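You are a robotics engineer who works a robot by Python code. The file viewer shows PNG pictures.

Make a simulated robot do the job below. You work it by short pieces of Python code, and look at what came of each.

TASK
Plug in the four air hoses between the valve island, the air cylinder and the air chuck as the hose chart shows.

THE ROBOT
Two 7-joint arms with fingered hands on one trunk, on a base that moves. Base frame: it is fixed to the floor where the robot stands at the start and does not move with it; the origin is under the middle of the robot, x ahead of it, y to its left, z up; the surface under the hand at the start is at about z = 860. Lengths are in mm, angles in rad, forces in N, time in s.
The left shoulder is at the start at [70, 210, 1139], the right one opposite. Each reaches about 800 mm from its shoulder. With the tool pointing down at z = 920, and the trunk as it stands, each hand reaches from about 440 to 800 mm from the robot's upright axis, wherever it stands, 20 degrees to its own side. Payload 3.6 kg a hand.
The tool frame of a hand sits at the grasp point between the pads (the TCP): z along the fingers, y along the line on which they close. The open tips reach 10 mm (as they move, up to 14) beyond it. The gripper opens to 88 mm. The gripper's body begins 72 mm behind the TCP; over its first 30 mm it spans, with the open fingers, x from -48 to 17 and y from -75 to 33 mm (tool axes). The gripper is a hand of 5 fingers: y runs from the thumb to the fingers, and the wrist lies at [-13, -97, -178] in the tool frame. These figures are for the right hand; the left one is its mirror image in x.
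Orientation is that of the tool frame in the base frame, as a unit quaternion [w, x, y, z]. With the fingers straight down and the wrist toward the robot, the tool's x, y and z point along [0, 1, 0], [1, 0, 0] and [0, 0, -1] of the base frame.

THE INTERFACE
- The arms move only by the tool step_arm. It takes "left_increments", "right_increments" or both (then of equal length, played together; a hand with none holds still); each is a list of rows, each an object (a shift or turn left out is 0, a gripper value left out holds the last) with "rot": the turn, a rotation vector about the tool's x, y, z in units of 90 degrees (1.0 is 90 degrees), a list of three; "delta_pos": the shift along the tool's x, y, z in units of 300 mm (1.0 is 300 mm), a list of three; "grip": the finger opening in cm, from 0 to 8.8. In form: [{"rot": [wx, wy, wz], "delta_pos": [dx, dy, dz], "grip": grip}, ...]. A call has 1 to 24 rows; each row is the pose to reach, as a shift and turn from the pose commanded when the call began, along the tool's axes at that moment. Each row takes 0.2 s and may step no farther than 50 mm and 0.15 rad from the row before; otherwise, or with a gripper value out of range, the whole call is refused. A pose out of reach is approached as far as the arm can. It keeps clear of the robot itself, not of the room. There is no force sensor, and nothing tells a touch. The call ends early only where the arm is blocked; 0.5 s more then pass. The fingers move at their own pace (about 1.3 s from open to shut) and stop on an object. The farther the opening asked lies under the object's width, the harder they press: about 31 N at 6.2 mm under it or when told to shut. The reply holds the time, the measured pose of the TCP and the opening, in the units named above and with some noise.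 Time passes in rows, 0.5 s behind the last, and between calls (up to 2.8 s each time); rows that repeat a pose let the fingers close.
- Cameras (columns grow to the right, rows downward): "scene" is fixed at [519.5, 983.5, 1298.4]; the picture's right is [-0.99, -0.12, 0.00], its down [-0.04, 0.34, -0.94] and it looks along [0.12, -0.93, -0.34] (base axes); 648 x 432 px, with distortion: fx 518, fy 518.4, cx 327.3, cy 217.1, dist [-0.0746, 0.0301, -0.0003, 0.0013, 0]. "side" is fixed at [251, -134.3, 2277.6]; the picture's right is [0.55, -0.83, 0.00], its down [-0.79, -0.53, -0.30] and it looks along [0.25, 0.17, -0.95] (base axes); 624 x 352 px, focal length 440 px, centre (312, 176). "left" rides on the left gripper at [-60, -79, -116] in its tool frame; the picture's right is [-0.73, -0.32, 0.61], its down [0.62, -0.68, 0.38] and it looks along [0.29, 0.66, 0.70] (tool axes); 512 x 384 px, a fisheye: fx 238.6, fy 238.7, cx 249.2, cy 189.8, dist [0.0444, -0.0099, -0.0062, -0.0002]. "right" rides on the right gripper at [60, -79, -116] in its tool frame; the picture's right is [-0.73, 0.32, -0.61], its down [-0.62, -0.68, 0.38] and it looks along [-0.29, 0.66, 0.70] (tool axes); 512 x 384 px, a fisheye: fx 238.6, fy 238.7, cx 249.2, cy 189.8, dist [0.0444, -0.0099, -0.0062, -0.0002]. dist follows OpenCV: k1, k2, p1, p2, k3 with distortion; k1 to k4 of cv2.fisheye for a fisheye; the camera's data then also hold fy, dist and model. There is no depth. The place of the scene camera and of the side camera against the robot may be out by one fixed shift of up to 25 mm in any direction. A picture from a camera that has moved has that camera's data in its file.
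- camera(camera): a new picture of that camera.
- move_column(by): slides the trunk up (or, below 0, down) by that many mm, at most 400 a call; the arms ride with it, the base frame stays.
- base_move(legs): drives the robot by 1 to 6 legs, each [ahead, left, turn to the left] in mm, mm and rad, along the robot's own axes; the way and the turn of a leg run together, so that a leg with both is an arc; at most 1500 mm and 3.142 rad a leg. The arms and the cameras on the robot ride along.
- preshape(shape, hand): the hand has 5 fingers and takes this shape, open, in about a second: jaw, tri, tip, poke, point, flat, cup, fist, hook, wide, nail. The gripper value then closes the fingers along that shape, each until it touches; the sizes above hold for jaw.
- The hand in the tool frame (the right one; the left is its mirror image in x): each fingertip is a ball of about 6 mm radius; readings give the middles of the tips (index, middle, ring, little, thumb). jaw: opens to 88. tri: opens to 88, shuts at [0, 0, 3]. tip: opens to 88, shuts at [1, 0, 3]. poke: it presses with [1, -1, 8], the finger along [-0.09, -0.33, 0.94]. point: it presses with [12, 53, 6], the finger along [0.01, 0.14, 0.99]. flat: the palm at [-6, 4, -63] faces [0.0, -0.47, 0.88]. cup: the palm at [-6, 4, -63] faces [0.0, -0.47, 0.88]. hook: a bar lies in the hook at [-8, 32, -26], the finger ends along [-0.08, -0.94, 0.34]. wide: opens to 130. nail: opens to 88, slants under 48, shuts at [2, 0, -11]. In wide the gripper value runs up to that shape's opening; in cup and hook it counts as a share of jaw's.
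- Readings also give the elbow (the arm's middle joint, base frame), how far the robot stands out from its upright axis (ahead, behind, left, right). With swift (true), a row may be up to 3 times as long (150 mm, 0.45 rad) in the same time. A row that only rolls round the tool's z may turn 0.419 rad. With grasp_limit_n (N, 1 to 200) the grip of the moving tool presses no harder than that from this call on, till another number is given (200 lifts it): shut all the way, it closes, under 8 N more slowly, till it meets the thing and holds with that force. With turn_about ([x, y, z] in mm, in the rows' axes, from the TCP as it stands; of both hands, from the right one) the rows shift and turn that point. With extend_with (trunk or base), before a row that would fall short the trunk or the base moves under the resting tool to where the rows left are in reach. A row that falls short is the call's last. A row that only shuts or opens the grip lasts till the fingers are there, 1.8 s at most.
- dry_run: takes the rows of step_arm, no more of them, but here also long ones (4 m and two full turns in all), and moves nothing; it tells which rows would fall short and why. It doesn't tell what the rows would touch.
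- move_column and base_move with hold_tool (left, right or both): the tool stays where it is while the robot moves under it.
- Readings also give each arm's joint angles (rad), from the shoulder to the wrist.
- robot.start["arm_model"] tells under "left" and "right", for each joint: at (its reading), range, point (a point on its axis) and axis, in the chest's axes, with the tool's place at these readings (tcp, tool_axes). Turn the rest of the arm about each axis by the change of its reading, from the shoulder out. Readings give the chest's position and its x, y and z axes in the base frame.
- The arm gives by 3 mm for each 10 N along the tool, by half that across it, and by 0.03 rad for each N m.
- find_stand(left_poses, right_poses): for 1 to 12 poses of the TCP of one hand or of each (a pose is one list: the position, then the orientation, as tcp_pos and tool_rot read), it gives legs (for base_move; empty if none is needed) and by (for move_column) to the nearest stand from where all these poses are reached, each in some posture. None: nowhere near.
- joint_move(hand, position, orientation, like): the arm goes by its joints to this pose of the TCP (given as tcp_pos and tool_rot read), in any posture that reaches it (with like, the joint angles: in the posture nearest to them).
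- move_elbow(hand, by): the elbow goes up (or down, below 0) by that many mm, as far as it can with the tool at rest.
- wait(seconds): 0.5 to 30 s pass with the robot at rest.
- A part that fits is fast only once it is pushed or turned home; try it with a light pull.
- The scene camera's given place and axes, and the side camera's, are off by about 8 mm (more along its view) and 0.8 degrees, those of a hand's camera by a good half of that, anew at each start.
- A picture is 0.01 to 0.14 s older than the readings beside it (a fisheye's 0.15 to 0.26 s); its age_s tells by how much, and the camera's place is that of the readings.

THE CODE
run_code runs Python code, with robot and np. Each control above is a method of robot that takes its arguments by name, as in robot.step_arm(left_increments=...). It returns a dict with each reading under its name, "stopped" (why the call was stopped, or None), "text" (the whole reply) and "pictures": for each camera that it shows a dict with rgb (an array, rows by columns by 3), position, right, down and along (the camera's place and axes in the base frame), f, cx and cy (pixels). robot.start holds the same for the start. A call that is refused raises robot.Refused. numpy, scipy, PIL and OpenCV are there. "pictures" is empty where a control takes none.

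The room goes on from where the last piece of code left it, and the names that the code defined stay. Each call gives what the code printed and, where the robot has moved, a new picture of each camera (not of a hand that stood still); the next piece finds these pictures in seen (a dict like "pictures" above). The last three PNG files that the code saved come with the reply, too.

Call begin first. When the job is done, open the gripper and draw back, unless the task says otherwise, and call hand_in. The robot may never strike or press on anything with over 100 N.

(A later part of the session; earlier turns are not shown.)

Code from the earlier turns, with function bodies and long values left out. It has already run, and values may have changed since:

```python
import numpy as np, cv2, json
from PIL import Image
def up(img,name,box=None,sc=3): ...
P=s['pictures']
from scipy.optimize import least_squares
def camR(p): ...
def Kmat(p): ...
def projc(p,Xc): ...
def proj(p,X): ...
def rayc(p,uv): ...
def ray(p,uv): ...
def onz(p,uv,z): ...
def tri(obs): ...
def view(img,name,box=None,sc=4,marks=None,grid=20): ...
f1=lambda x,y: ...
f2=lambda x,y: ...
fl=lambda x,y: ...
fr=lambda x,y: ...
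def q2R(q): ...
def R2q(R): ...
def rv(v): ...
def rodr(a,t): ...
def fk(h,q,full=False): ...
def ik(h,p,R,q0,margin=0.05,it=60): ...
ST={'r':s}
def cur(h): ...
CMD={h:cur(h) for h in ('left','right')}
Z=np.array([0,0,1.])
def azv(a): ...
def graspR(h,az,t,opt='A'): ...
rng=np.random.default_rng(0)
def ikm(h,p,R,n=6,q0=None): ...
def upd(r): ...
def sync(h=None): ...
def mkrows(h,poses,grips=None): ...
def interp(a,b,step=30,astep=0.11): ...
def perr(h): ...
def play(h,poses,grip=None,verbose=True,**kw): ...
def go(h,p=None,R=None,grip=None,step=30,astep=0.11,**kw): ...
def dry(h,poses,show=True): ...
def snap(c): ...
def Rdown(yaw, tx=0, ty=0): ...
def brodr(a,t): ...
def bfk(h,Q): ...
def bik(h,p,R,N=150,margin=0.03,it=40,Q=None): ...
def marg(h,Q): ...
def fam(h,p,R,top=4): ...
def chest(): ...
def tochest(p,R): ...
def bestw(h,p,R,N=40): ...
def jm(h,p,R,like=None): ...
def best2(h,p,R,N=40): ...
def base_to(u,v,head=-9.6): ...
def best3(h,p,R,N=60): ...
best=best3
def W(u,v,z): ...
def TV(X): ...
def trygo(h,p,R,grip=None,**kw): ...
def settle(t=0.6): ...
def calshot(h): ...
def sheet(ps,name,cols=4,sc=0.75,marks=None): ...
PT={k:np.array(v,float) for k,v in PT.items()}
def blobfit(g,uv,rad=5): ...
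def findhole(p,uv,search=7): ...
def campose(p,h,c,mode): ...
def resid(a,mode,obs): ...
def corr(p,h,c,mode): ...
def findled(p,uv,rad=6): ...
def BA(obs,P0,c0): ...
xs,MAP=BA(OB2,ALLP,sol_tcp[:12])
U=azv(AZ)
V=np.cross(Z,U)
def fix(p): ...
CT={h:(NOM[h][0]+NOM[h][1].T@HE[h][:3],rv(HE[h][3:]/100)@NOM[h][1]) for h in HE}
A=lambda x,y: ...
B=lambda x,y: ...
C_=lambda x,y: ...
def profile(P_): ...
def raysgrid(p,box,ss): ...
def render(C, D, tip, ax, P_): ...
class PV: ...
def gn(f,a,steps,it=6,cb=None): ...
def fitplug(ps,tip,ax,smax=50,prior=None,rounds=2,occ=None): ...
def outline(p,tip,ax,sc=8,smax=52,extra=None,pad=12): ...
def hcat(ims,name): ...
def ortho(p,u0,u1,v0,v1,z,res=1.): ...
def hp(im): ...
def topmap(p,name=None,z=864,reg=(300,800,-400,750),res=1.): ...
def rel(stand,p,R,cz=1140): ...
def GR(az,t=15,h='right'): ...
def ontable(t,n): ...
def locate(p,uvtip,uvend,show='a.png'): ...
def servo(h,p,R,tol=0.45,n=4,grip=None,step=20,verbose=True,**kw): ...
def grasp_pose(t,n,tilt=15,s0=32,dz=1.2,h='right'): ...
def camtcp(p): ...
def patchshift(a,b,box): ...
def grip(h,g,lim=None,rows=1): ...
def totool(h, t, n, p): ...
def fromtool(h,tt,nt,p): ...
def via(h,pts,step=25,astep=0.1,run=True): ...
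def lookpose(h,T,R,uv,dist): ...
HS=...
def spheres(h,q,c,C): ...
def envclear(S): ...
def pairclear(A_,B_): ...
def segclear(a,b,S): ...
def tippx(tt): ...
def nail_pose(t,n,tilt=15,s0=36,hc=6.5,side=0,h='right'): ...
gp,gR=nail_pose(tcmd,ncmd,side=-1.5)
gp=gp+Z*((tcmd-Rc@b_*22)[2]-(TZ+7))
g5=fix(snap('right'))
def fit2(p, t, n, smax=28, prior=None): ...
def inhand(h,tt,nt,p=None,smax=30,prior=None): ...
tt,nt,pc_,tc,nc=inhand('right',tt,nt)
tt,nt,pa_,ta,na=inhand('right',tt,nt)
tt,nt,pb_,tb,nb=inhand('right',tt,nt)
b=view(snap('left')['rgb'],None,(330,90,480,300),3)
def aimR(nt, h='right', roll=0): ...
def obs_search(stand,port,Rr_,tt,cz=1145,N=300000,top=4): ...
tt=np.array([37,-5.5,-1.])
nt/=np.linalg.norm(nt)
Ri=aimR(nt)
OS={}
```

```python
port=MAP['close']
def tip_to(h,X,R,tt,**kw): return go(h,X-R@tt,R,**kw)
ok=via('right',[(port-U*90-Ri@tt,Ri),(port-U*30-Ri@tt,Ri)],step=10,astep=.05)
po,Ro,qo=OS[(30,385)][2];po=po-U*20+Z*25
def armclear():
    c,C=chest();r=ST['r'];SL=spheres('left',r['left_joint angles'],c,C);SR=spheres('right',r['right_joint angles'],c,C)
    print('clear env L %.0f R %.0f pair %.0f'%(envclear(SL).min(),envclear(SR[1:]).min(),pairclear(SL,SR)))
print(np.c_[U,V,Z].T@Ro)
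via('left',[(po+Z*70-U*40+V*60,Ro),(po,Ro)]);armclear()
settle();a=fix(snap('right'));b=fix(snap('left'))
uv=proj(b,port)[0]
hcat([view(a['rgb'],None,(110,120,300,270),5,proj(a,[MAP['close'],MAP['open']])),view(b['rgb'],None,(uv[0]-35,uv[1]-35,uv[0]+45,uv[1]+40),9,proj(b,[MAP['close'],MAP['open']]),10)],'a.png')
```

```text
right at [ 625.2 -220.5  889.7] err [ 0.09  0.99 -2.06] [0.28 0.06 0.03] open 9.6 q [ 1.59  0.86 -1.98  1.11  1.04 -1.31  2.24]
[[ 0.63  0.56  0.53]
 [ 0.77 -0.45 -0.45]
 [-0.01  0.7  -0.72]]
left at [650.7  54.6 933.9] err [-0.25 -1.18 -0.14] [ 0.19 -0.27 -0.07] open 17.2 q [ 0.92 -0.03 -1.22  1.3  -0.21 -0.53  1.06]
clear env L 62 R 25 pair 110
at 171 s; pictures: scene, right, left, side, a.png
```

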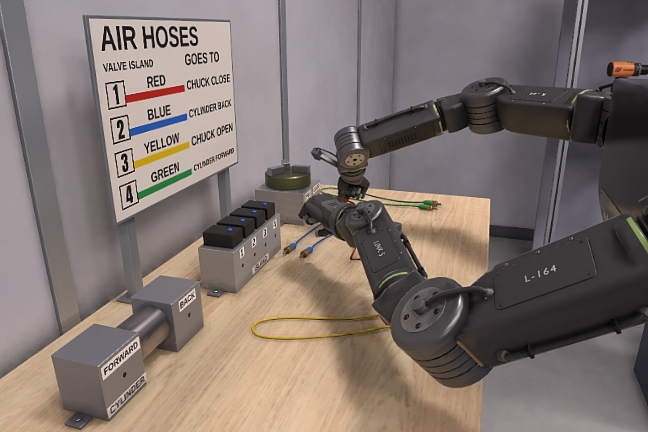

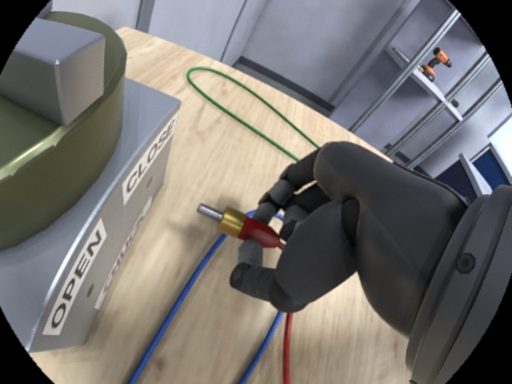

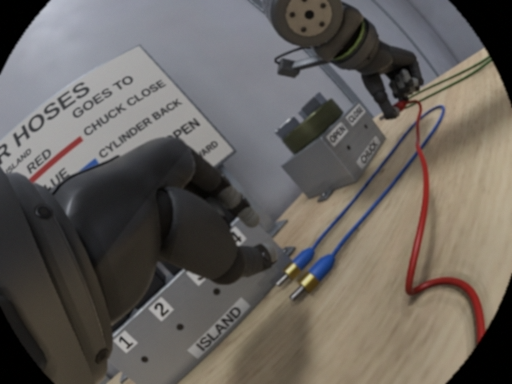

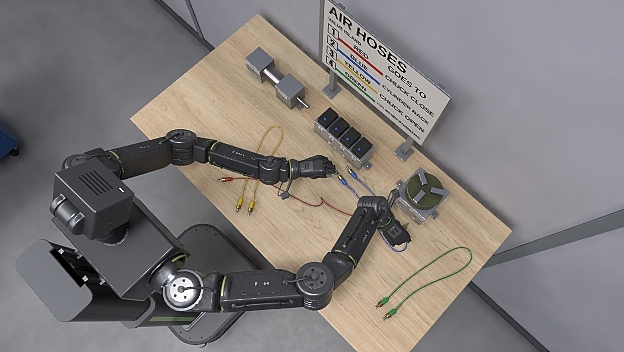

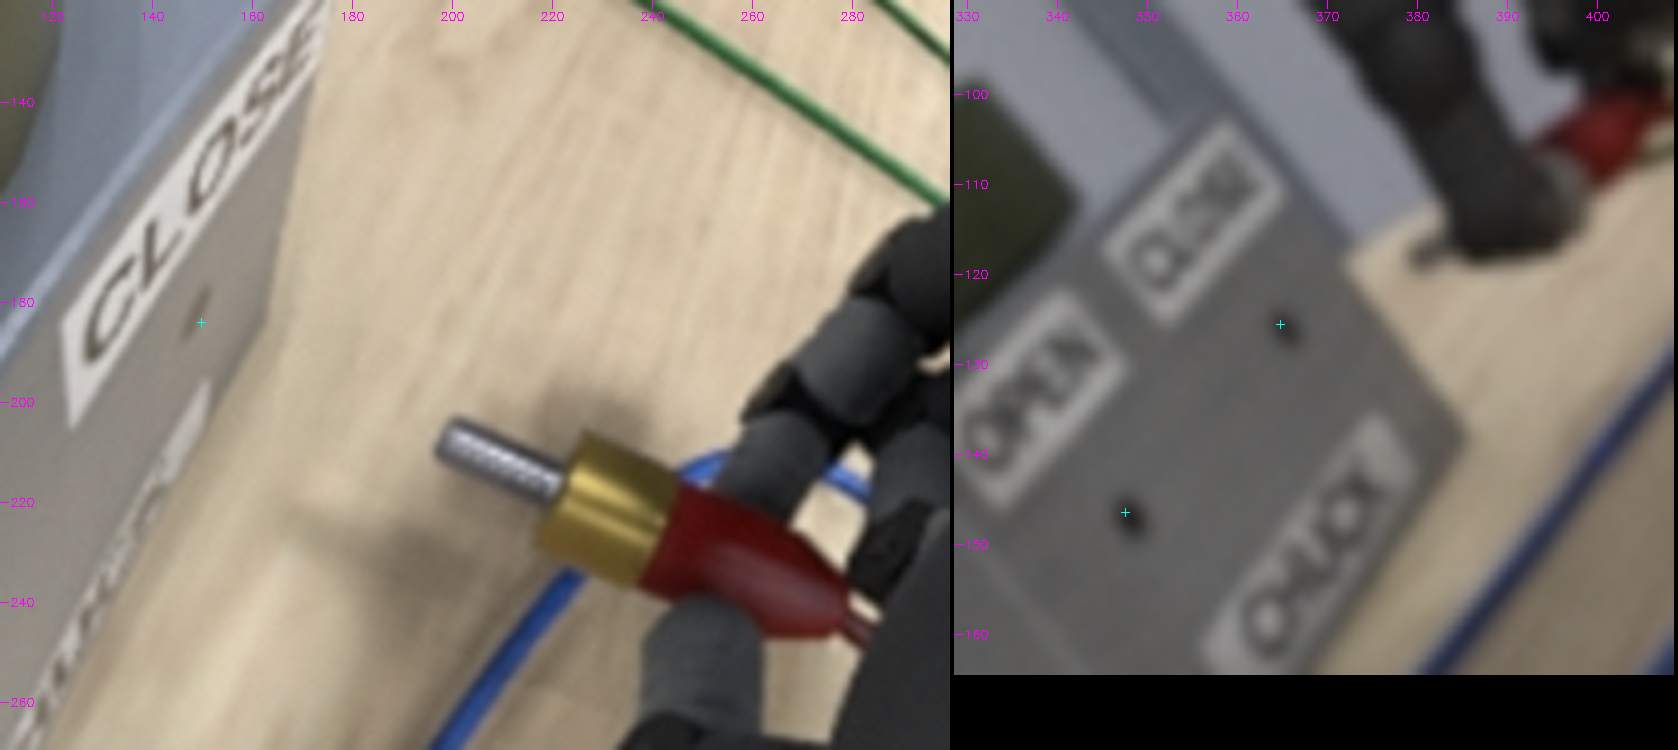

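```python
def obs_near(port,offr=(.22,.42),N=300000,top=5,sp=.55,SR=None):
    c,C=chest();r=ST['r'];q0=np.array(r['left_joint angles'])
    if SR is None: SR=spheres('right',r['right_joint angles'],c,C)
    rd=np.array([0,-.55,-.83])@np.array([U,V,Z])
    lo=np.array([.3,-.25,-2.4,.45,-2.5,-1.25,-2.7]);hi=np.array([2.4,1.6,-.3,2.2,2.7,1.2,2.7])
    Q=q0+rng.normal(0,sp,(N,7))*[.7,.5,.7,.7,1.5,1,1.5];Q=Q[((Q>lo)&(Q<hi)).all(1)];p,R,pts,_=bfk('left',Q);p=p@C.T+c;R=C@R
    cam=p+R@CT['left'][0];v=port-cam;ds=np.linalg.norm(v,axis=1)
    vc=np.einsum('ij,nkj,nk->ni',CT['left'][1],R,v);uv=projc(P['left'],vc)
    free=(np.hypot(uv[:,0]-250,uv[:,1]-190)<195)&(uv[:,1]>35)&(uv[:,1]<350)&((uv[:,0]>300)|(uv[:,1]<115))
    sens=np.linalg.norm(np.cross(v/ds[:,None],rd),axis=1)/ds*238;off=(v@U)/ds
    k=np.nonzero(free&(p[:,2]>900)&(cam[:,2]>910)&(off>offr[0])&(off<offr[1])&(sens>.3))[0];k=k[np.argsort(-sens[k])];out=[]
    for i in k[:2500]:
        SL=spheres('left',Q[i],c,C)
        if envclear(SL).min()>35 and pairclear(SL,SR)>40:
            out.append((p[i],R[i],Q[i]));print('  sens %.2f dist %.0f'%(sens[i],ds[i]),'tcp',TV(p[i]-port).round(),'cam',TV(cam[i]-port).round(),'uv',uv[i].round(),'q',Q[i],'clear %.0f %.0f'%(envclear(SL).min(),pairclear(SL,SR)))
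            if len(out)>=top: break
    return out
o=obs_near(port,top=8)
```

```text
sens 0.53 dist 360 tcp [-161.  191.   76.] cam [-131.  334.   31.] uv [397. 142.] q [ 0.83 -0.22 -0.99  0.96 -1.06  0.62 -0.79] clear 41 54
  sens 0.53 dist 372 tcp [-107.  234.  124.] cam [-152.  339.   22.] uv [384.  92.] q [ 1.25 -0.08 -1.77  1.08 -1.7  -0.64  1.34] clear 35 40
  sens 0.52 dist 352 tcp [-28. 241. 128.] cam [-133.  321.   53.] uv [376.  68.] q [ 1.12 -0.2  -1.29  0.87 -1.69 -0.25  1.51] clear 58 49
  sens 0.51 dist 362 tcp [-17. 260. 109.] cam [-139.  331.   50.] uv [351.  58.] q [ 1.04 -0.19 -1.14  0.92 -0.94 -0.19  0.71] clear 36 68
  sens 0.50 dist 377 tcp [-56. 257. 128.] cam [-150.  343.   44.] uv [303.  44.] q [ 0.95 -0.16 -1.2   1.11 -1.12 -0.33  0.26] clear 57 47
  sens 0.50 dist 383 tcp [-42. 254.  71.] cam [-160.  346.   38.] uv [306. 105.] q [ 0.97 -0.18 -1.05  1.01  0.45 -0.22 -0.8 ] clear 37 63
  sens 0.50 dist 358 tcp [-30. 240. 129.] cam [-145.  320.   68.] uv [369.  76.] q [ 1.11 -0.2  -1.22  0.94 -0.89 -0.18  0.73] clear 60 47
  sens 0.50 dist 370 tcp [-155.  191.   34.] cam [-134.  342.   50.] uv [372. 272.] q [ 1.31 -0.18 -1.65  0.93 -0.86  0.51  0.03] clear 40 82
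at 171 s; pictures: none, as the robot has not moved
```

```python
def safe_via(h,pts,**kw):
    # check the straight path against the room model with the hand's spheres
    a=CMD[h];S=HS.copy()
    if h=='left': S[:,0]*=-1
    c,C=chest();oh='right' if h=='left' else 'left';SO=spheres(oh,ST['r'][oh+'_joint angles'],c,C);m1=m2=1e9
    for b in pts:
        for p,R in interp(a,b,15,.1):
            Sx=np.c_[p+S[:,:3]@R.T,S[:,3]];m1=min(m1,envclear(Sx[1:]).min());m2=min(m2,pairclear(Sx,SO))
        a=b
    print('path clear env %.0f other %.0f'%(m1,m2))
    if m1<kw.pop('need',15) or m2<15: print('TOO CLOSE');return False
    return via(h,pts,**kw)
po,Ro,qo=o[2]
if safe_via('left',[(po-U*30+V*20,Ro),(po,Ro)]):
    tip_to('right',port-U*12,Ri,tt,step=5);armclear()
    settle();a=fix(snap('right'));b=fix(snap('left'))
    uv=proj(b,port)[0]
    hcat([view(a['rgb'],None,(130,140,300,270),5,proj(a,[MAP['close'],MAP['open']])),view(b['rgb'],None,(uv[0]-30,uv[1]-35,uv[0]+50,uv[1]+35),10,proj(b,[MAP['close'],MAP['open']]),10)],'b.png')
```

```text
path clear env 59 other 49
left at [ 705.9    7.7 1031. ] err [ 0.64 -2.22 -0.27] [-0.02  0.09 -0.06] open 17.2 q [ 1.25 -0.18 -1.56  0.88 -1.37 -0.39  1.49]
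right at [ 642.2 -225.8  888.9] err [-0.63 -1.13 -2.86] [0.4  0.16 0.15] open 9.6 q [ 1.57  0.8  -1.96  1.    1.06 -1.29  2.19]
clear env L 60 R 15 pair 43
at 177 s; pictures: scene, right, left, side, b.png
```

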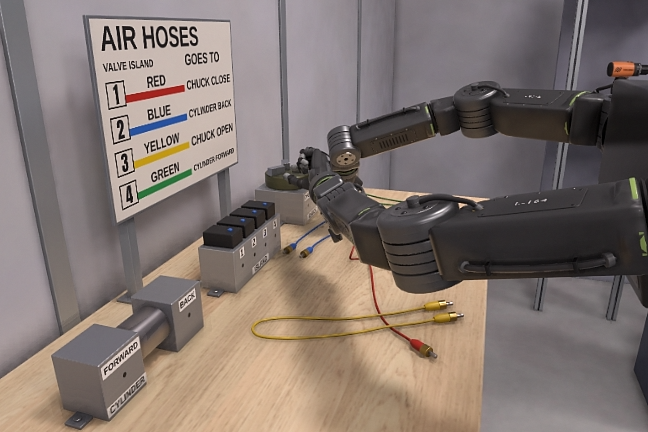

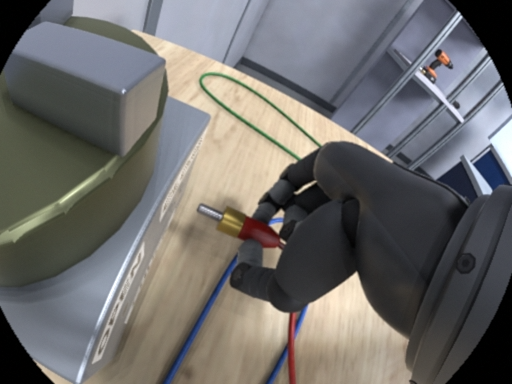

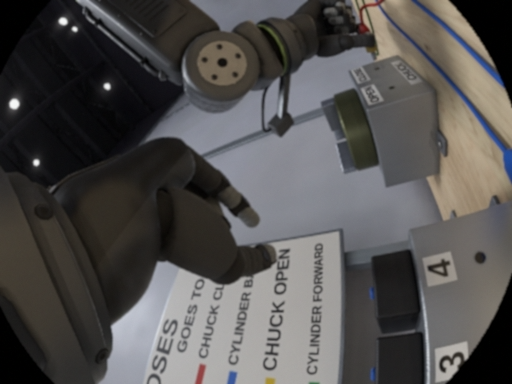

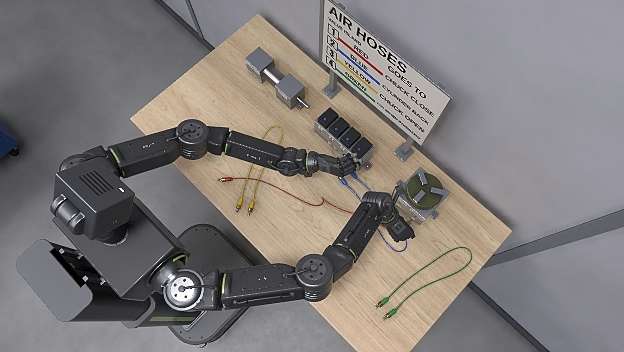

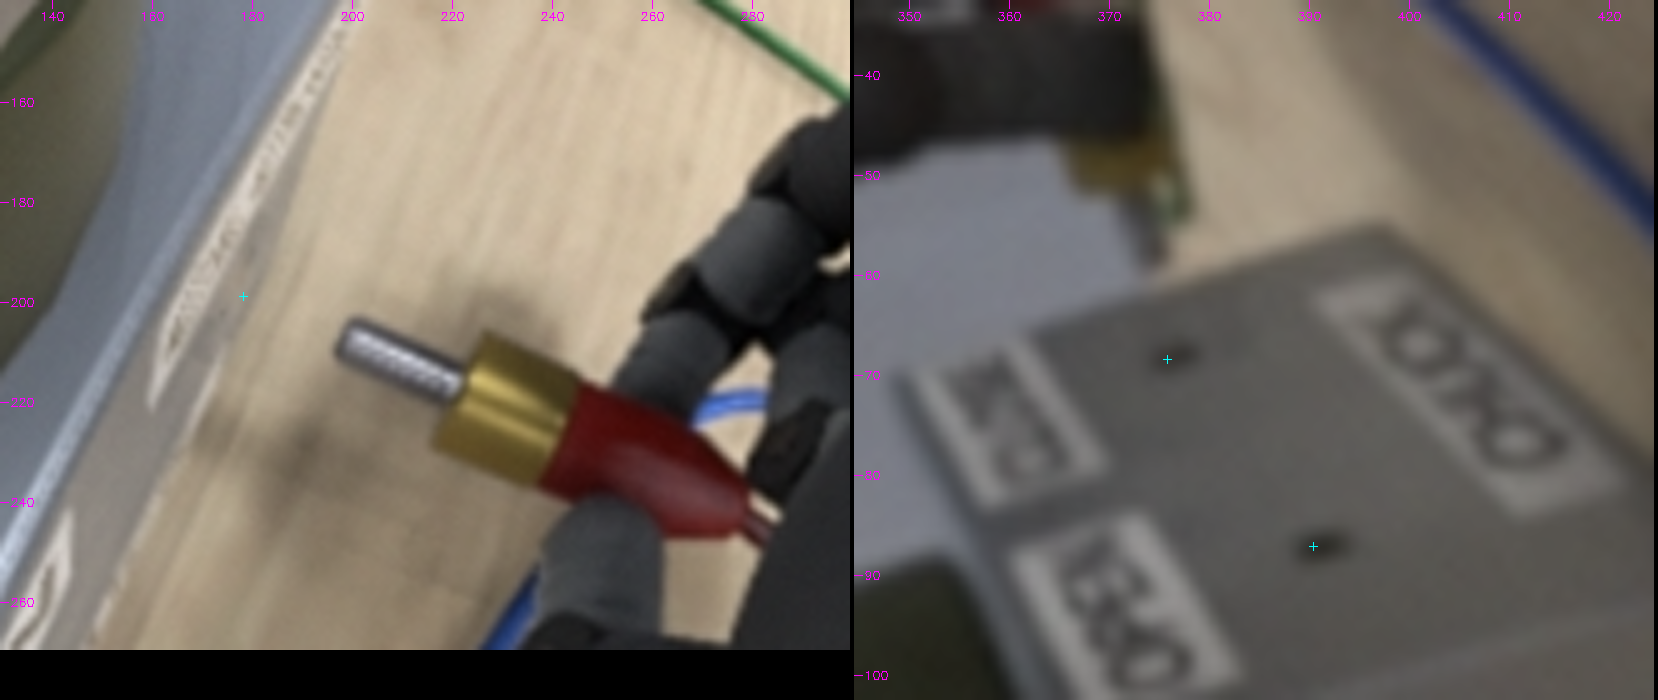

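```python
def holefit(p,X,search=4.5):
    # fit a blurred 7 mm disc on the port face; returns the pixel of its centre
    th=np.linspace(0,2*np.pi,32,endpoint=False);uv0=proj(p,X)[0];ring=proj(p,X+3.5*(np.cos(th)[:,None]*V+np.sin(th)[:,None]*Z))-uv0
    H,W_=p['rgb'].shape[:2]
    if not(14<uv0[0]<W_-14 and 14<uv0[1]<H-14) or np.hypot(uv0[0]-250,uv0[1]-190)>262: return None
    g=p['rgb'].astype(np.float32).mean(2);R_=12;x0,y0=np.round(uv0).astype(int);w=g[y0-R_:y0+R_+1,x0-R_:x0+R_+1];ss=8
    m=np.zeros(((2*R_+1)*ss,)*2,np.uint8);cv2.fillPoly(m,[np.round(((ring+R_+.5)*ss-.5)*16).astype(np.int32)],255,cv2.LINE_AA,4)
    sig={'right':.85,'left':1.05}.get(p.get('name'),.7);tm=cv2.GaussianBlur(m.astype(np.float32)/255,(0,0),sig*ss);yy,xx=np.mgrid[-R_:R_+1,-R_:R_+1]
    big=cv2.dilate(m,cv2.getStructuringElement(cv2.MORPH_ELLIPSE,(int(5.5*ss)|1,)*2))
    def samp(T,d): return cv2.remap(T,((xx-d[0]+R_+.5)*ss-.5).astype(np.float32),((yy-d[1]+R_+.5)*ss-.5).astype(np.float32),cv2.INTER_LINEAR)
    def sc_(d,mk=None):
        if mk is None: mk=samp(big,d)>100
        A_=np.c_[samp(tm,d)[mk],np.ones(mk.sum()),xx[mk],yy[mk]];co=np.linalg.lstsq(A_,w[mk],rcond=None)[0];e=A_@co-w[mk]
        return np.sqrt((e**2).mean())/max(-co[0]*tm.max(),1e-3),-co[0]/max(co[1],1)
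    c=uv0-(x0,y0);cand=[(sc_(c+(i,j))[0],i,j) for i in np.arange(-search,search+.1,.75) for j in np.arange(-search,search+.1,.75)]
    _,i,j=min(cand);d=c+(i,j);mk=samp(big,d)>100
    for st_ in (.3,.1,.04):
        _,i,j=min((sc_(d+(i*st_,j*st_),mk)[0],i,j) for i in range(-2,3) for j in range(-2,3));d=d+(i*st_,j*st_)
    q,con=sc_(d,mk)
    return (np.array([x0,y0])+d,q,con) if q<.14 and con>.12 else None
def refine(p,names,verbose=True):
    ob=[]
    for k in names:
        if (p['position']-MAP[k])@U>-15: continue
        b=holefit(p,MAP[k])
        if b is not None: ob.append((k,b[0],b[1]))
    M0=camR(p)
    def mk(a):
        q=dict(p);q['position']=p['position']+a[:3];q['right'],q['down'],q['along']=M0@rv(a[3:]/100).T;return q
    def f(a): q=mk(a);return np.concatenate([a[:3]/.9,a[3:]/.15]+[(proj(q,MAP[k])[0]-uv)/(.1+2*e) for k,uv,e in ob])
    a=least_squares(f,np.zeros(6)).x;q=mk(a)
    if verbose: print(p['name'],'holes',[(k,(uv-proj(p,MAP[k])[0]).round(1).tolist(),round(float(e),2)) for k,uv,e in ob],'shift',TV(a[:3]))
    q['holes']=[k for k,_,_ in ob];return q
def stereo(port_name,names,tt,nt,img='a.png',smax=(44,24)):
    a=refine(fix(snap('right')),names);b=refine(fix(snap('left')),names)
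    t,n=fromtool('right',tt,nt,a);t,n=fit2(a,t,n,30)
    # slide along the right camera's ray, best match in the left picture
    d=(t-a['position'])/np.linalg.norm(t-a['position']);k0=(fromtool('right',tt,nt,a)[0]-t)@d
    v=PV(b,t+d*k0,n,smax[1],pad=6);cs_=[]
    ks=k0+np.arange(-6,6.1,.75)
    for k in ks: v.res(t+d*k,n);cs_.append(np.log1p((np.linalg.norm(v.e,axis=1)/12)**2).sum())
    t=t+d*ks[np.argmin(cs_)]
    pa_=PV(a,t,n,smax[0]);pb_=PV(b,t,n,smax[1],pad=3);e1=np.cross(n,Z);e1/=np.linalg.norm(e1);e2=np.cross(n,e1);t0_=t;n0=n
    Ct,Mt=CT['right'];ft=np.array(ST['r']['right_fingertips'])[[0,4]].mean(0);pin,_=fromtool('right',ft,nt,a)
    def un(x): m=n0+e1*x[3]/20+e2*x[4]/20;return t0_+x[:3],m/np.linalg.norm(m)
    def f(x):
        t,n=un(x);off=(pin-t)-((pin-t)@n)*n
        return np.concatenate([pa_.res(t,n),5*pb_.res(t,n),off/.25])
    x,J=gn(f,np.zeros(5),np.array([.3,.3,.3,.4,.4]),cb=lambda:[pa_.rew(),pb_.rew()]);t,n=un(x)
    tt,nt=totool('right',t,n,a);X=MAP[port_name]
    print('tip-port UVZ',TV(t-X),'dir yaw %.1f pitch %.1f'%(np.degrees(np.arcsin(n@V)),np.degrees(np.arcsin(n[2]))),'| in tool',tt,nt,'pinch off',TV((pin-t)-((pin-t)@n)*n))
    if img: hcat([outline(a,t,n,5,pad=22,extra=proj(a,[X])),outline(b,t,n,11,smax=35,pad=22,extra=proj(b,[X]))],img)
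    return t,n,tt,nt,a,b
PORTS=list(PT)
tip_to('right',port-U*35,Ri,tt,step=5);settle()
t,n,tt2,nt2,a,b=stereo('close',PORTS,tt,nt,'c.png')
```

```text
right at [ 621.2 -222.1  889.9] err [ 1.01 -1.49 -1.86] [ 0.26 -0.05  0.03] open 9.6 q [ 1.59  0.89 -1.96  1.16  1.02 -1.33  2.25]
right holes [('open', [-2.7, -3.7], 0.04), ('close', [-2.1, -3.3], 0.05)] shift [-1.63  0.83 -0.7 ]
left holes [('i4', [1.8, 1.0], 0.03), ('open', [0.9, -0.0], 0.04), ('close', [0.9, -0.2], 0.05)] shift [ 0.17 -0.91  0.74]
tip-port UVZ [-34.72  -0.48  -0.11] dir yaw -1.9 pitch -1.6 | in tool [38.68 -5.4  -3.14] [ 0.95 -0.09  0.3 ] pinch off [-0.12 -0.41 -3.62]
at 179 s; pictures: scene, right, side, c.png
```

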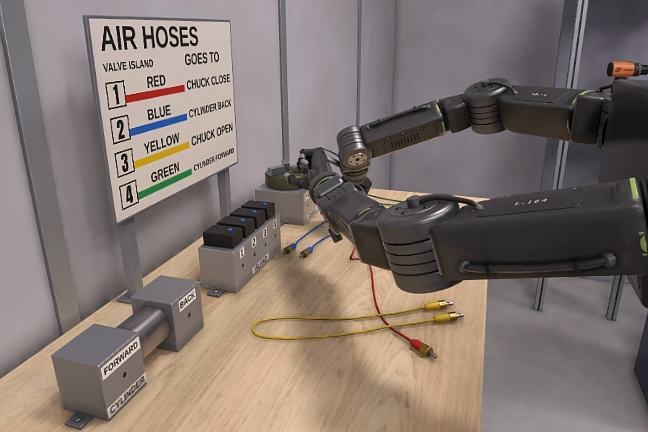

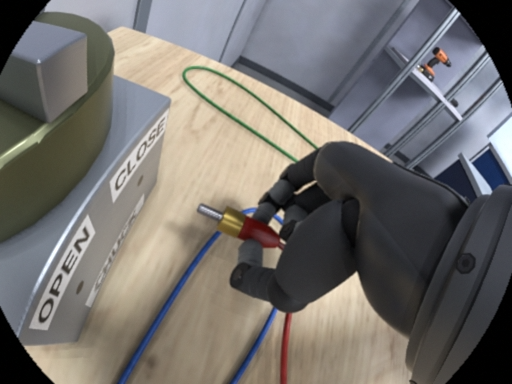

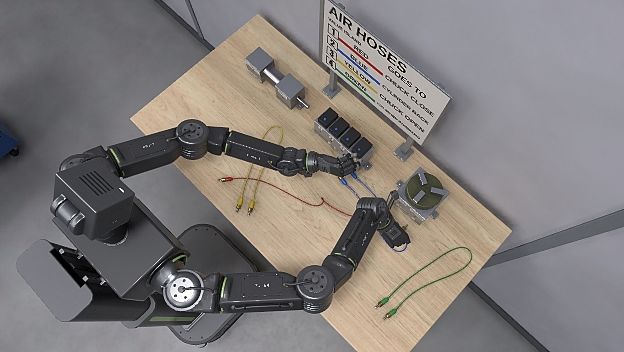

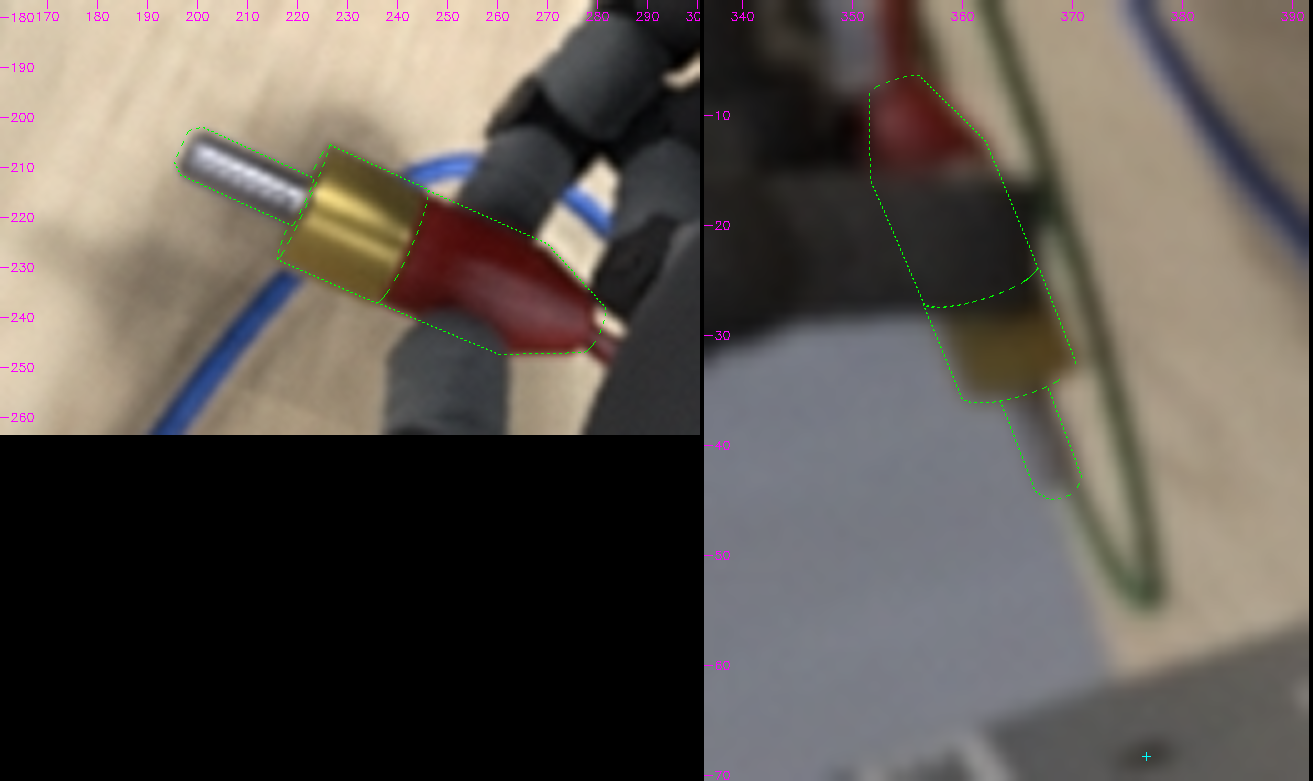

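```python
tt,nt=tt2,nt2
e=TV(t-port)
def nudge(h,du=0,dv=0,dz=0,step=4,**kw): return go(h,CMD[h][0]+W(du,dv,dz),None,step=step,**kw)
def look(port_name,name='a.png',names=None):
    X=MAP[port_name];a=fix(snap('right'));b=refine(fix(snap('left')),names or PORTS,False);uv=proj(b,X)[0]
    t,n=fromtool('right',tt,nt,a)
    hcat([view(a['rgb'],None,(165,175,295,265),6,proj(a,[t]),10),view(b['rgb'],None,(uv[0]-28,uv[1]-32,uv[0]+28,uv[1]+22),10,proj(b,[X,X-U*15,X-U*30]),10)],name)
    return a,b
nudge('right',-3-e[0],-e[1],-e[2]);P3=CMD['right'][0].copy();settle()
a,b=look('close','a.png')
```

```text
right at [ 650.6 -227.4  889.3] err [-0.89 -1.66 -2.56] [0.27 0.06 0.14] open 9.6 q [ 1.54  0.76 -1.93  0.92  1.06 -1.28  2.15]
at 182 s; pictures: scene, right, side, a.png
```

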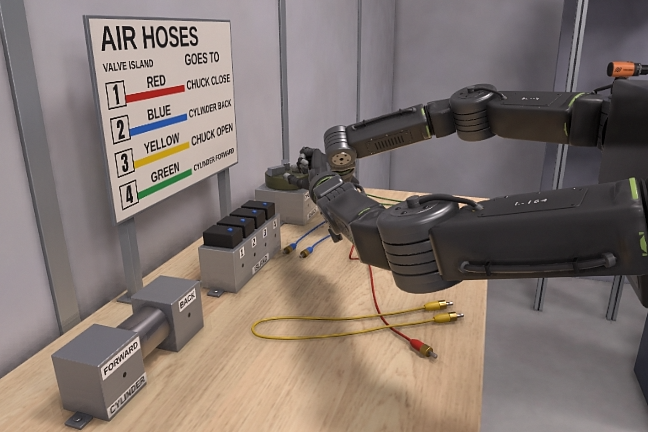

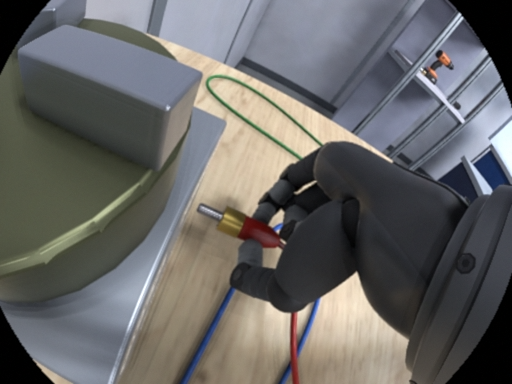

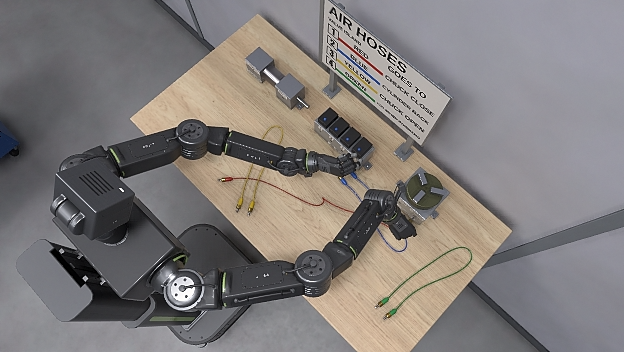

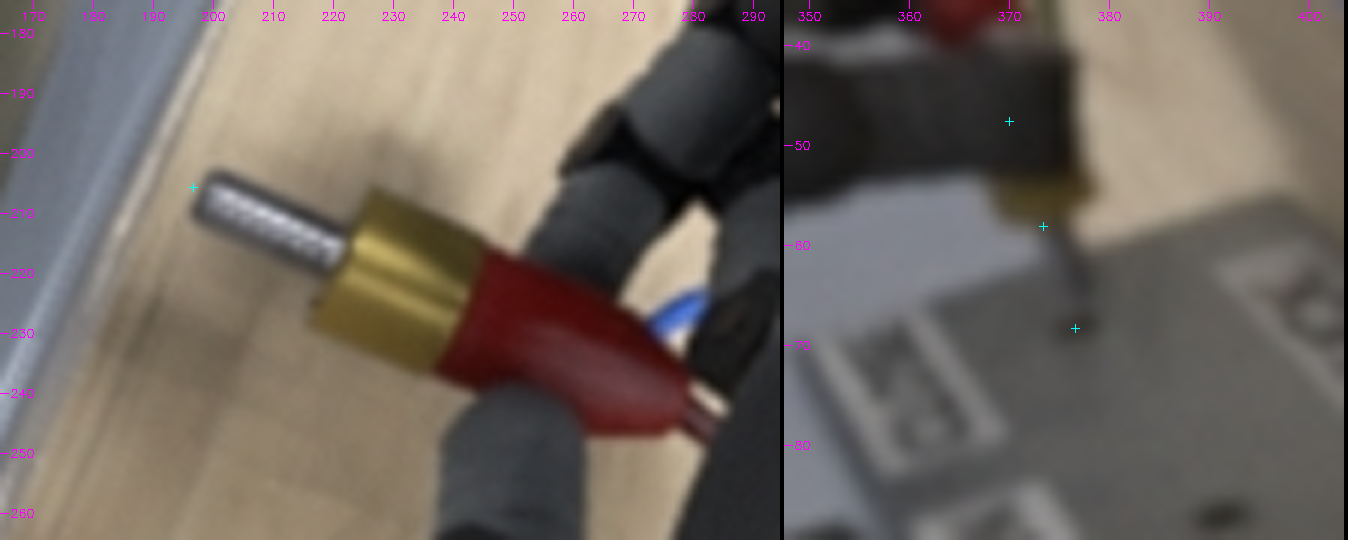

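```python
nudge('right',0,0,0.9)
nudge('right',9,step=1.0);settle()
a,b=look('close','b.png');print(ST['r']['right_fingertips'])
```

```text
right at [ 651.4 -226.4  890.1] err [-0.09 -0.66 -2.66] [0.27 0.06 0.14] open 9.6 q [ 1.54  0.76 -1.93  0.93  1.06 -1.28  2.15]
right at [ 658.8 -227.9  889.9] err [-1.55 -0.58 -2.86] [ 0.25 -0.05  0.14] open 9.6 q [ 1.53  0.72 -1.91  0.85  1.07 -1.27  2.12]
[[2.8, 8.8, -11.6], [-7.1, -1.8, -48.6], [-21.4, -4.2, -53.9], [-30.7, -4.1, -58.9], [1.8, -12.7, -12.4]]
at 186 s; pictures: scene, right, side, b.png
```

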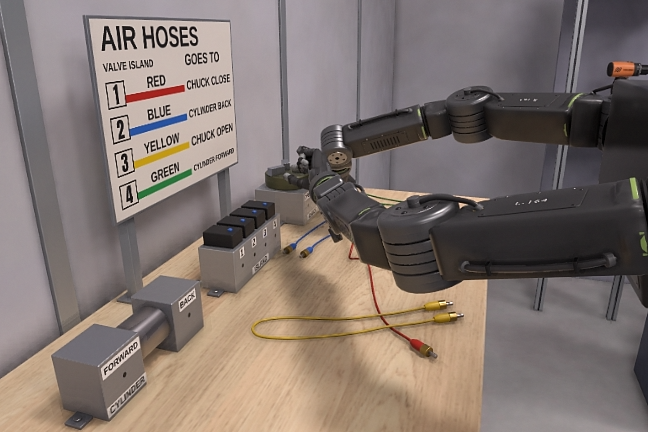

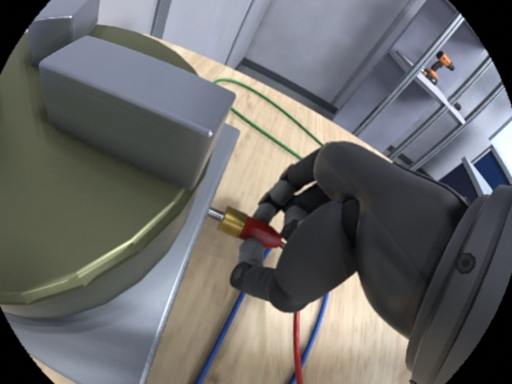

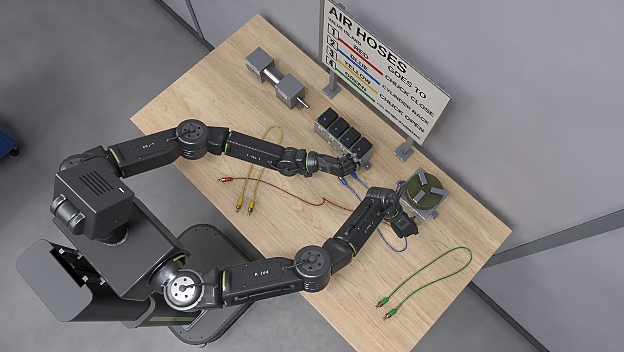

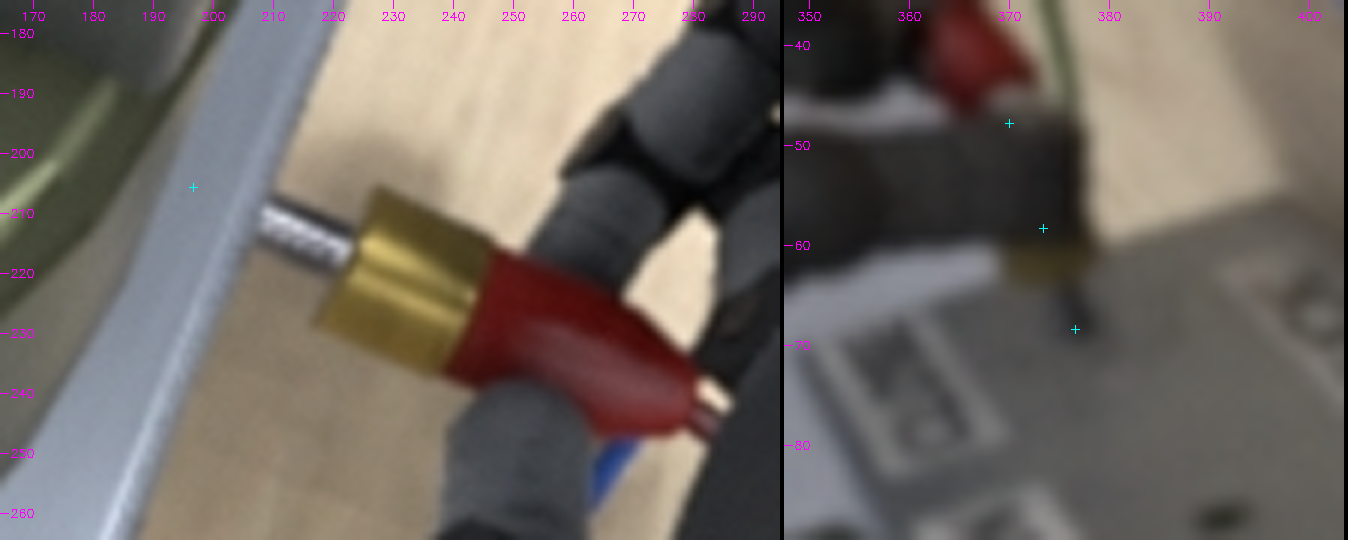

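```python
def strip(port_name,steps,name='a.png'):
    X=MAP[port_name];A1=[];A2=[]
    for st_ in steps:
        if st_ is not None: nudge('right',*np.atleast_1d(st_),step=1.0,verbose=False)
        a=fix(snap('right'));b=refine(fix(snap('left')),[k for k in PORTS if k not in DONE and k!=port_name],False);uv=proj(b,X)[0]
        print('cmd U %.1f'%((CMD['right'][0]-P3)@U-3),'err',TV(perr('right')[0]),'cam',TV(camtcp(a['raw'])[0]-CMD['right'][0]),'open',ST['r']['right_opening'],np.array(ST['r']['right_fingertips'])[[0,4]].tolist())
        A1.append(view(a['rgb'],None,(195,185,295,260),4,None,10));A2.append(view(b['rgb'],None,(int(uv[0])-25,int(uv[1])-25,int(uv[0])+25,int(uv[1])+20),8,proj(b,[X,X-U*12]),10))
    Image.fromarray(np.vstack([np.hstack(A1),np.hstack(A2)])).save(name)
DONE=[]
grip('right',0,15,2)
strip('close',[None,5,5],'c.png')
```

```text
grip None 9.2 [[3.3, 9.8, -11.1], [-7.1, -1.8, -48.6], [1.8, -12.7, -12.4]] err [-0.95 -0.65 -2.96]
cmd U 6.0 err [-0.95 -0.65 -2.96] cam [-0.13 -1.1  -3.45] open 9.2 [[3.3, 9.8, -11.1], [1.8, -12.7, -12.4]]
cmd U 11.0 err [-1.44  0.25 -1.66] cam [-0.79 -0.77 -2.06] open 8.0 [[3.1, 8.8, -11.6], [1.7, -11.1, -11.2]]
cmd U 16.0 err [-3.93 -0.72 -2.26] cam [-2.45 -2.49 -2.44] open 8.1 [[2.7, 8.9, -9.7], [1.6, -11.3, -12.0]]
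at 190 s; pictures: scene, right, side, c.png
```

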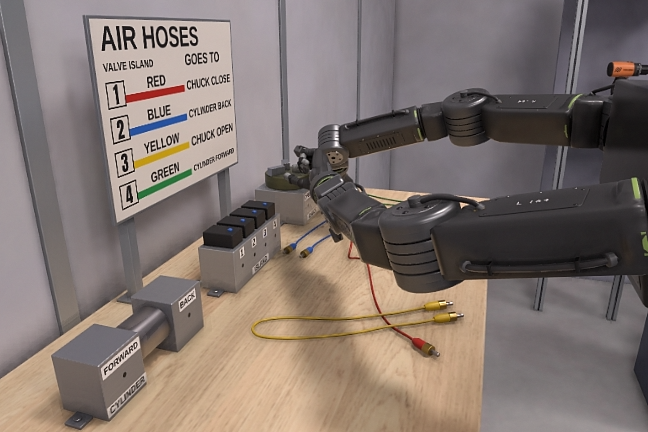

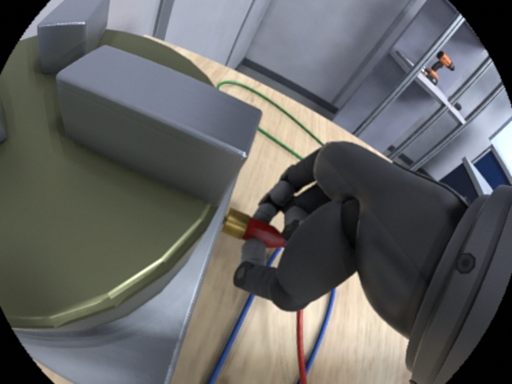

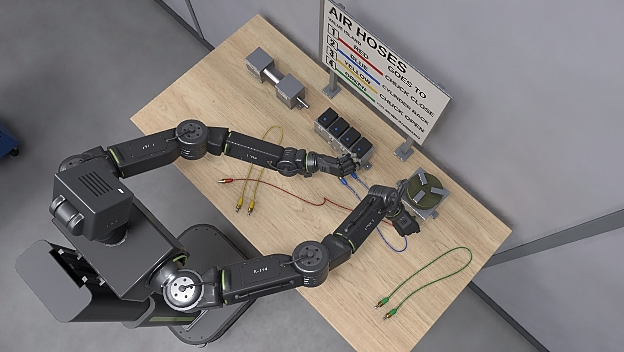

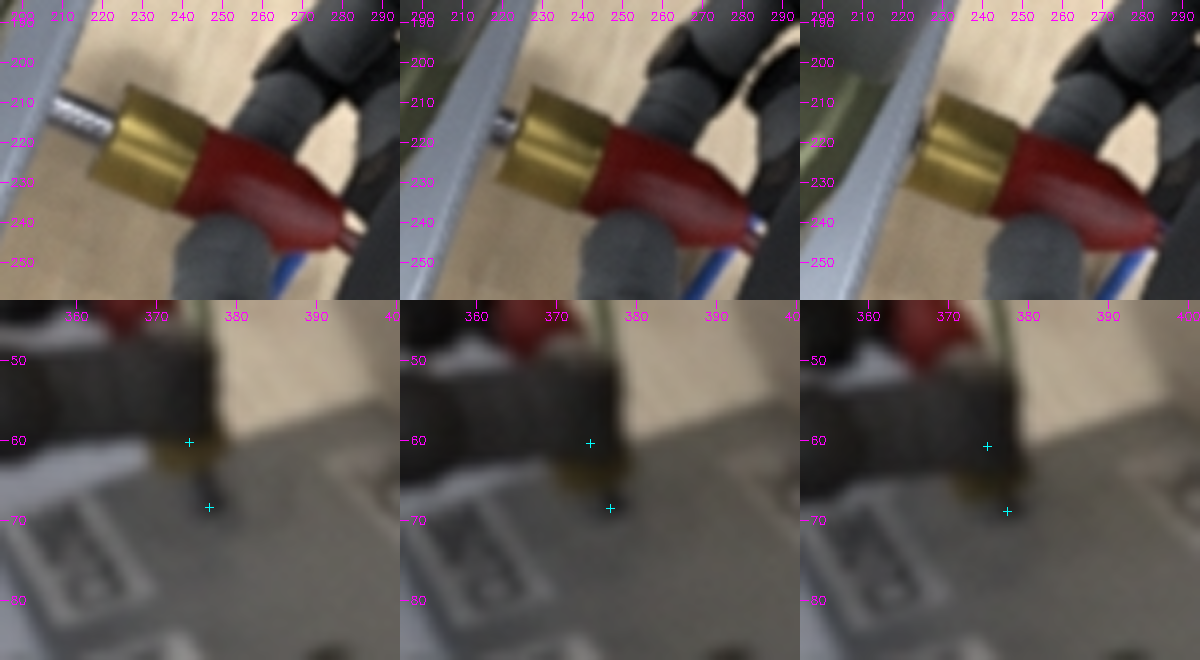

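```python
grip('right',0,25,2)
strip('close',[None,2.5,2.5],'a.png')
```

```text
grip None 7.5 [[2.7, 8.5, -12.1], [-7.1, -1.8, -48.6], [0.9, -9.9, -13.9]] err [-3.57 -0.45 -2.56]
cmd U 16.0 err [-3.57 -0.45 -2.56] cam [-2.11 -2.21 -2.72] open 7.5 [[2.7, 8.5, -12.1], [0.9, -9.9, -13.9]]
cmd U 18.5 err [-3.69 -1.24 -3.06] cam [-3.53 -1.41 -3.98] open 7.4 [[3.2, 9.0, -10.1], [0.9, -9.9, -13.9]]
cmd U 21.0 err [-2.18 -0.42 -2.86] cam [-0.82 -0.41 -3.71] open 7.2 [[3.2, 9.0, -10.1], [0.9, -9.9, -13.9]]
at 192 s; pictures: scene, right, side, a.png
```

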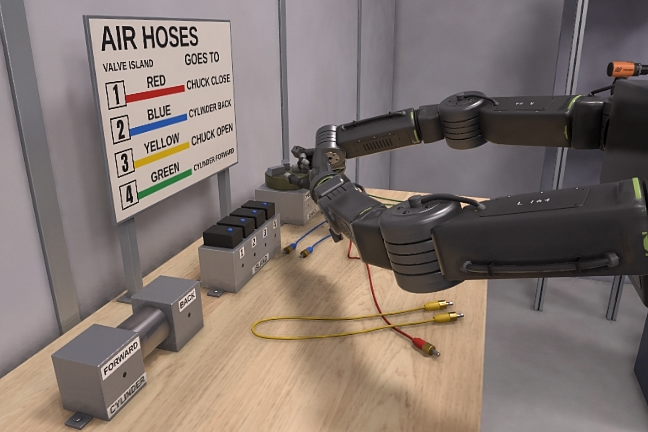

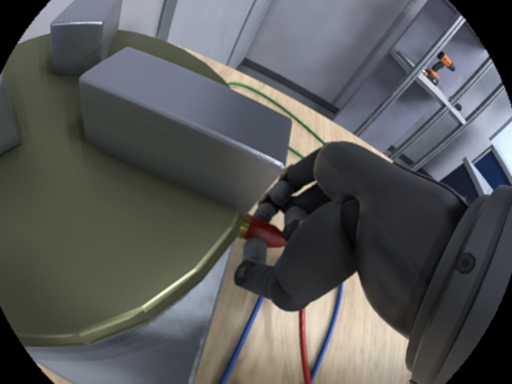

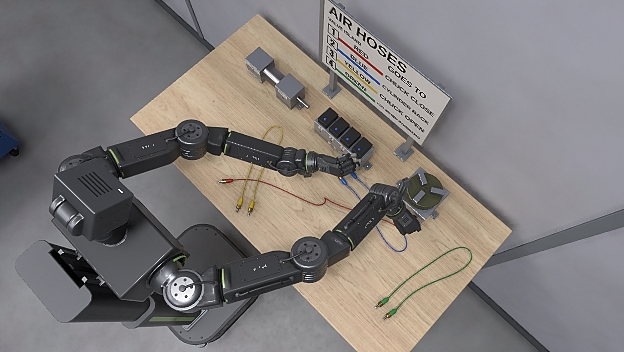

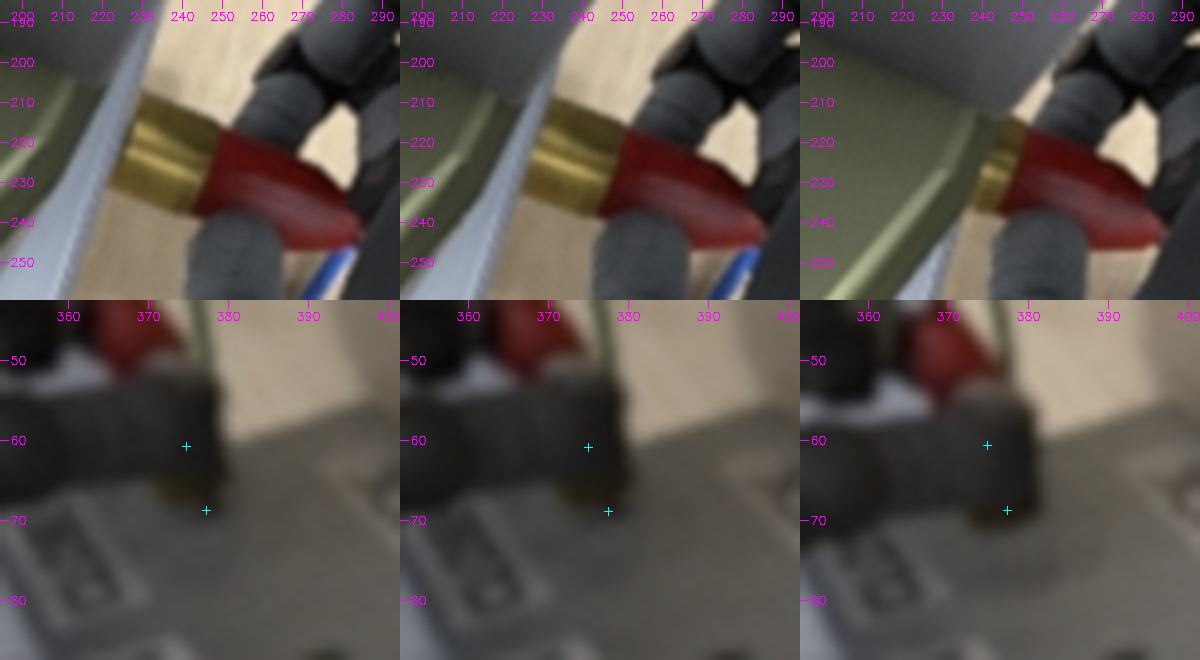

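```python
X=MAP['close']
strip('close',[2],'tmp.png');i1=np.array(Image.open('tmp.png'))
nudge('right',-5,step=1);grip('right',0,8,2)
strip('close',[None,-3,-2],'tmp.png');i2=np.array(Image.open('tmp.png'))
import os;os.remove('tmp.png')
Image.fromarray(np.hstack([i1,i2])).save('b.png')
```

```text
cmd U 23.0 err [-5.41 -0.34 -3.26] cam [-2.73 -1.5  -2.93] open 7.7 [[3.2, 9.0, -10.1], [0.9, -9.9, -13.9]]
right at [ 673.  -229.7  890.9] err [ 0.84 -0.26 -1.86] [ 0.36 -0.18  0.05] open 7.0 q [ 1.5   0.65 -1.89  0.71  1.09 -1.24  2.06]
grip None 7.4 [[2.5, 9.5, -10.6], [-7.1, -1.8, -48.6], [1.8, -11.6, -12.2]] err [ 0.48 -0.18 -1.66]
cmd U 18.0 err [ 0.48 -0.18 -1.66] cam [ 0.67 -1.78 -3.62] open 7.4 [[2.5, 9.5, -10.6], [1.8, -11.6, -12.2]]
cmd U 15.0 err [ 0.84 -0.75 -2.56] cam [ 1.32 -0.08 -2.26] open 7.8 [[2.4, 10.4, -9.0], [2.4, -10.9, -12.4]]
cmd U 13.0 err [ 1.65 -0.36 -2.66] cam [ 2.7  -0.74 -2.96] open 7.8 [[3.2, 8.6, -10.3], [2.7, -11.6, -11.8]]
at 198 s; pictures: scene, side, b.png
```

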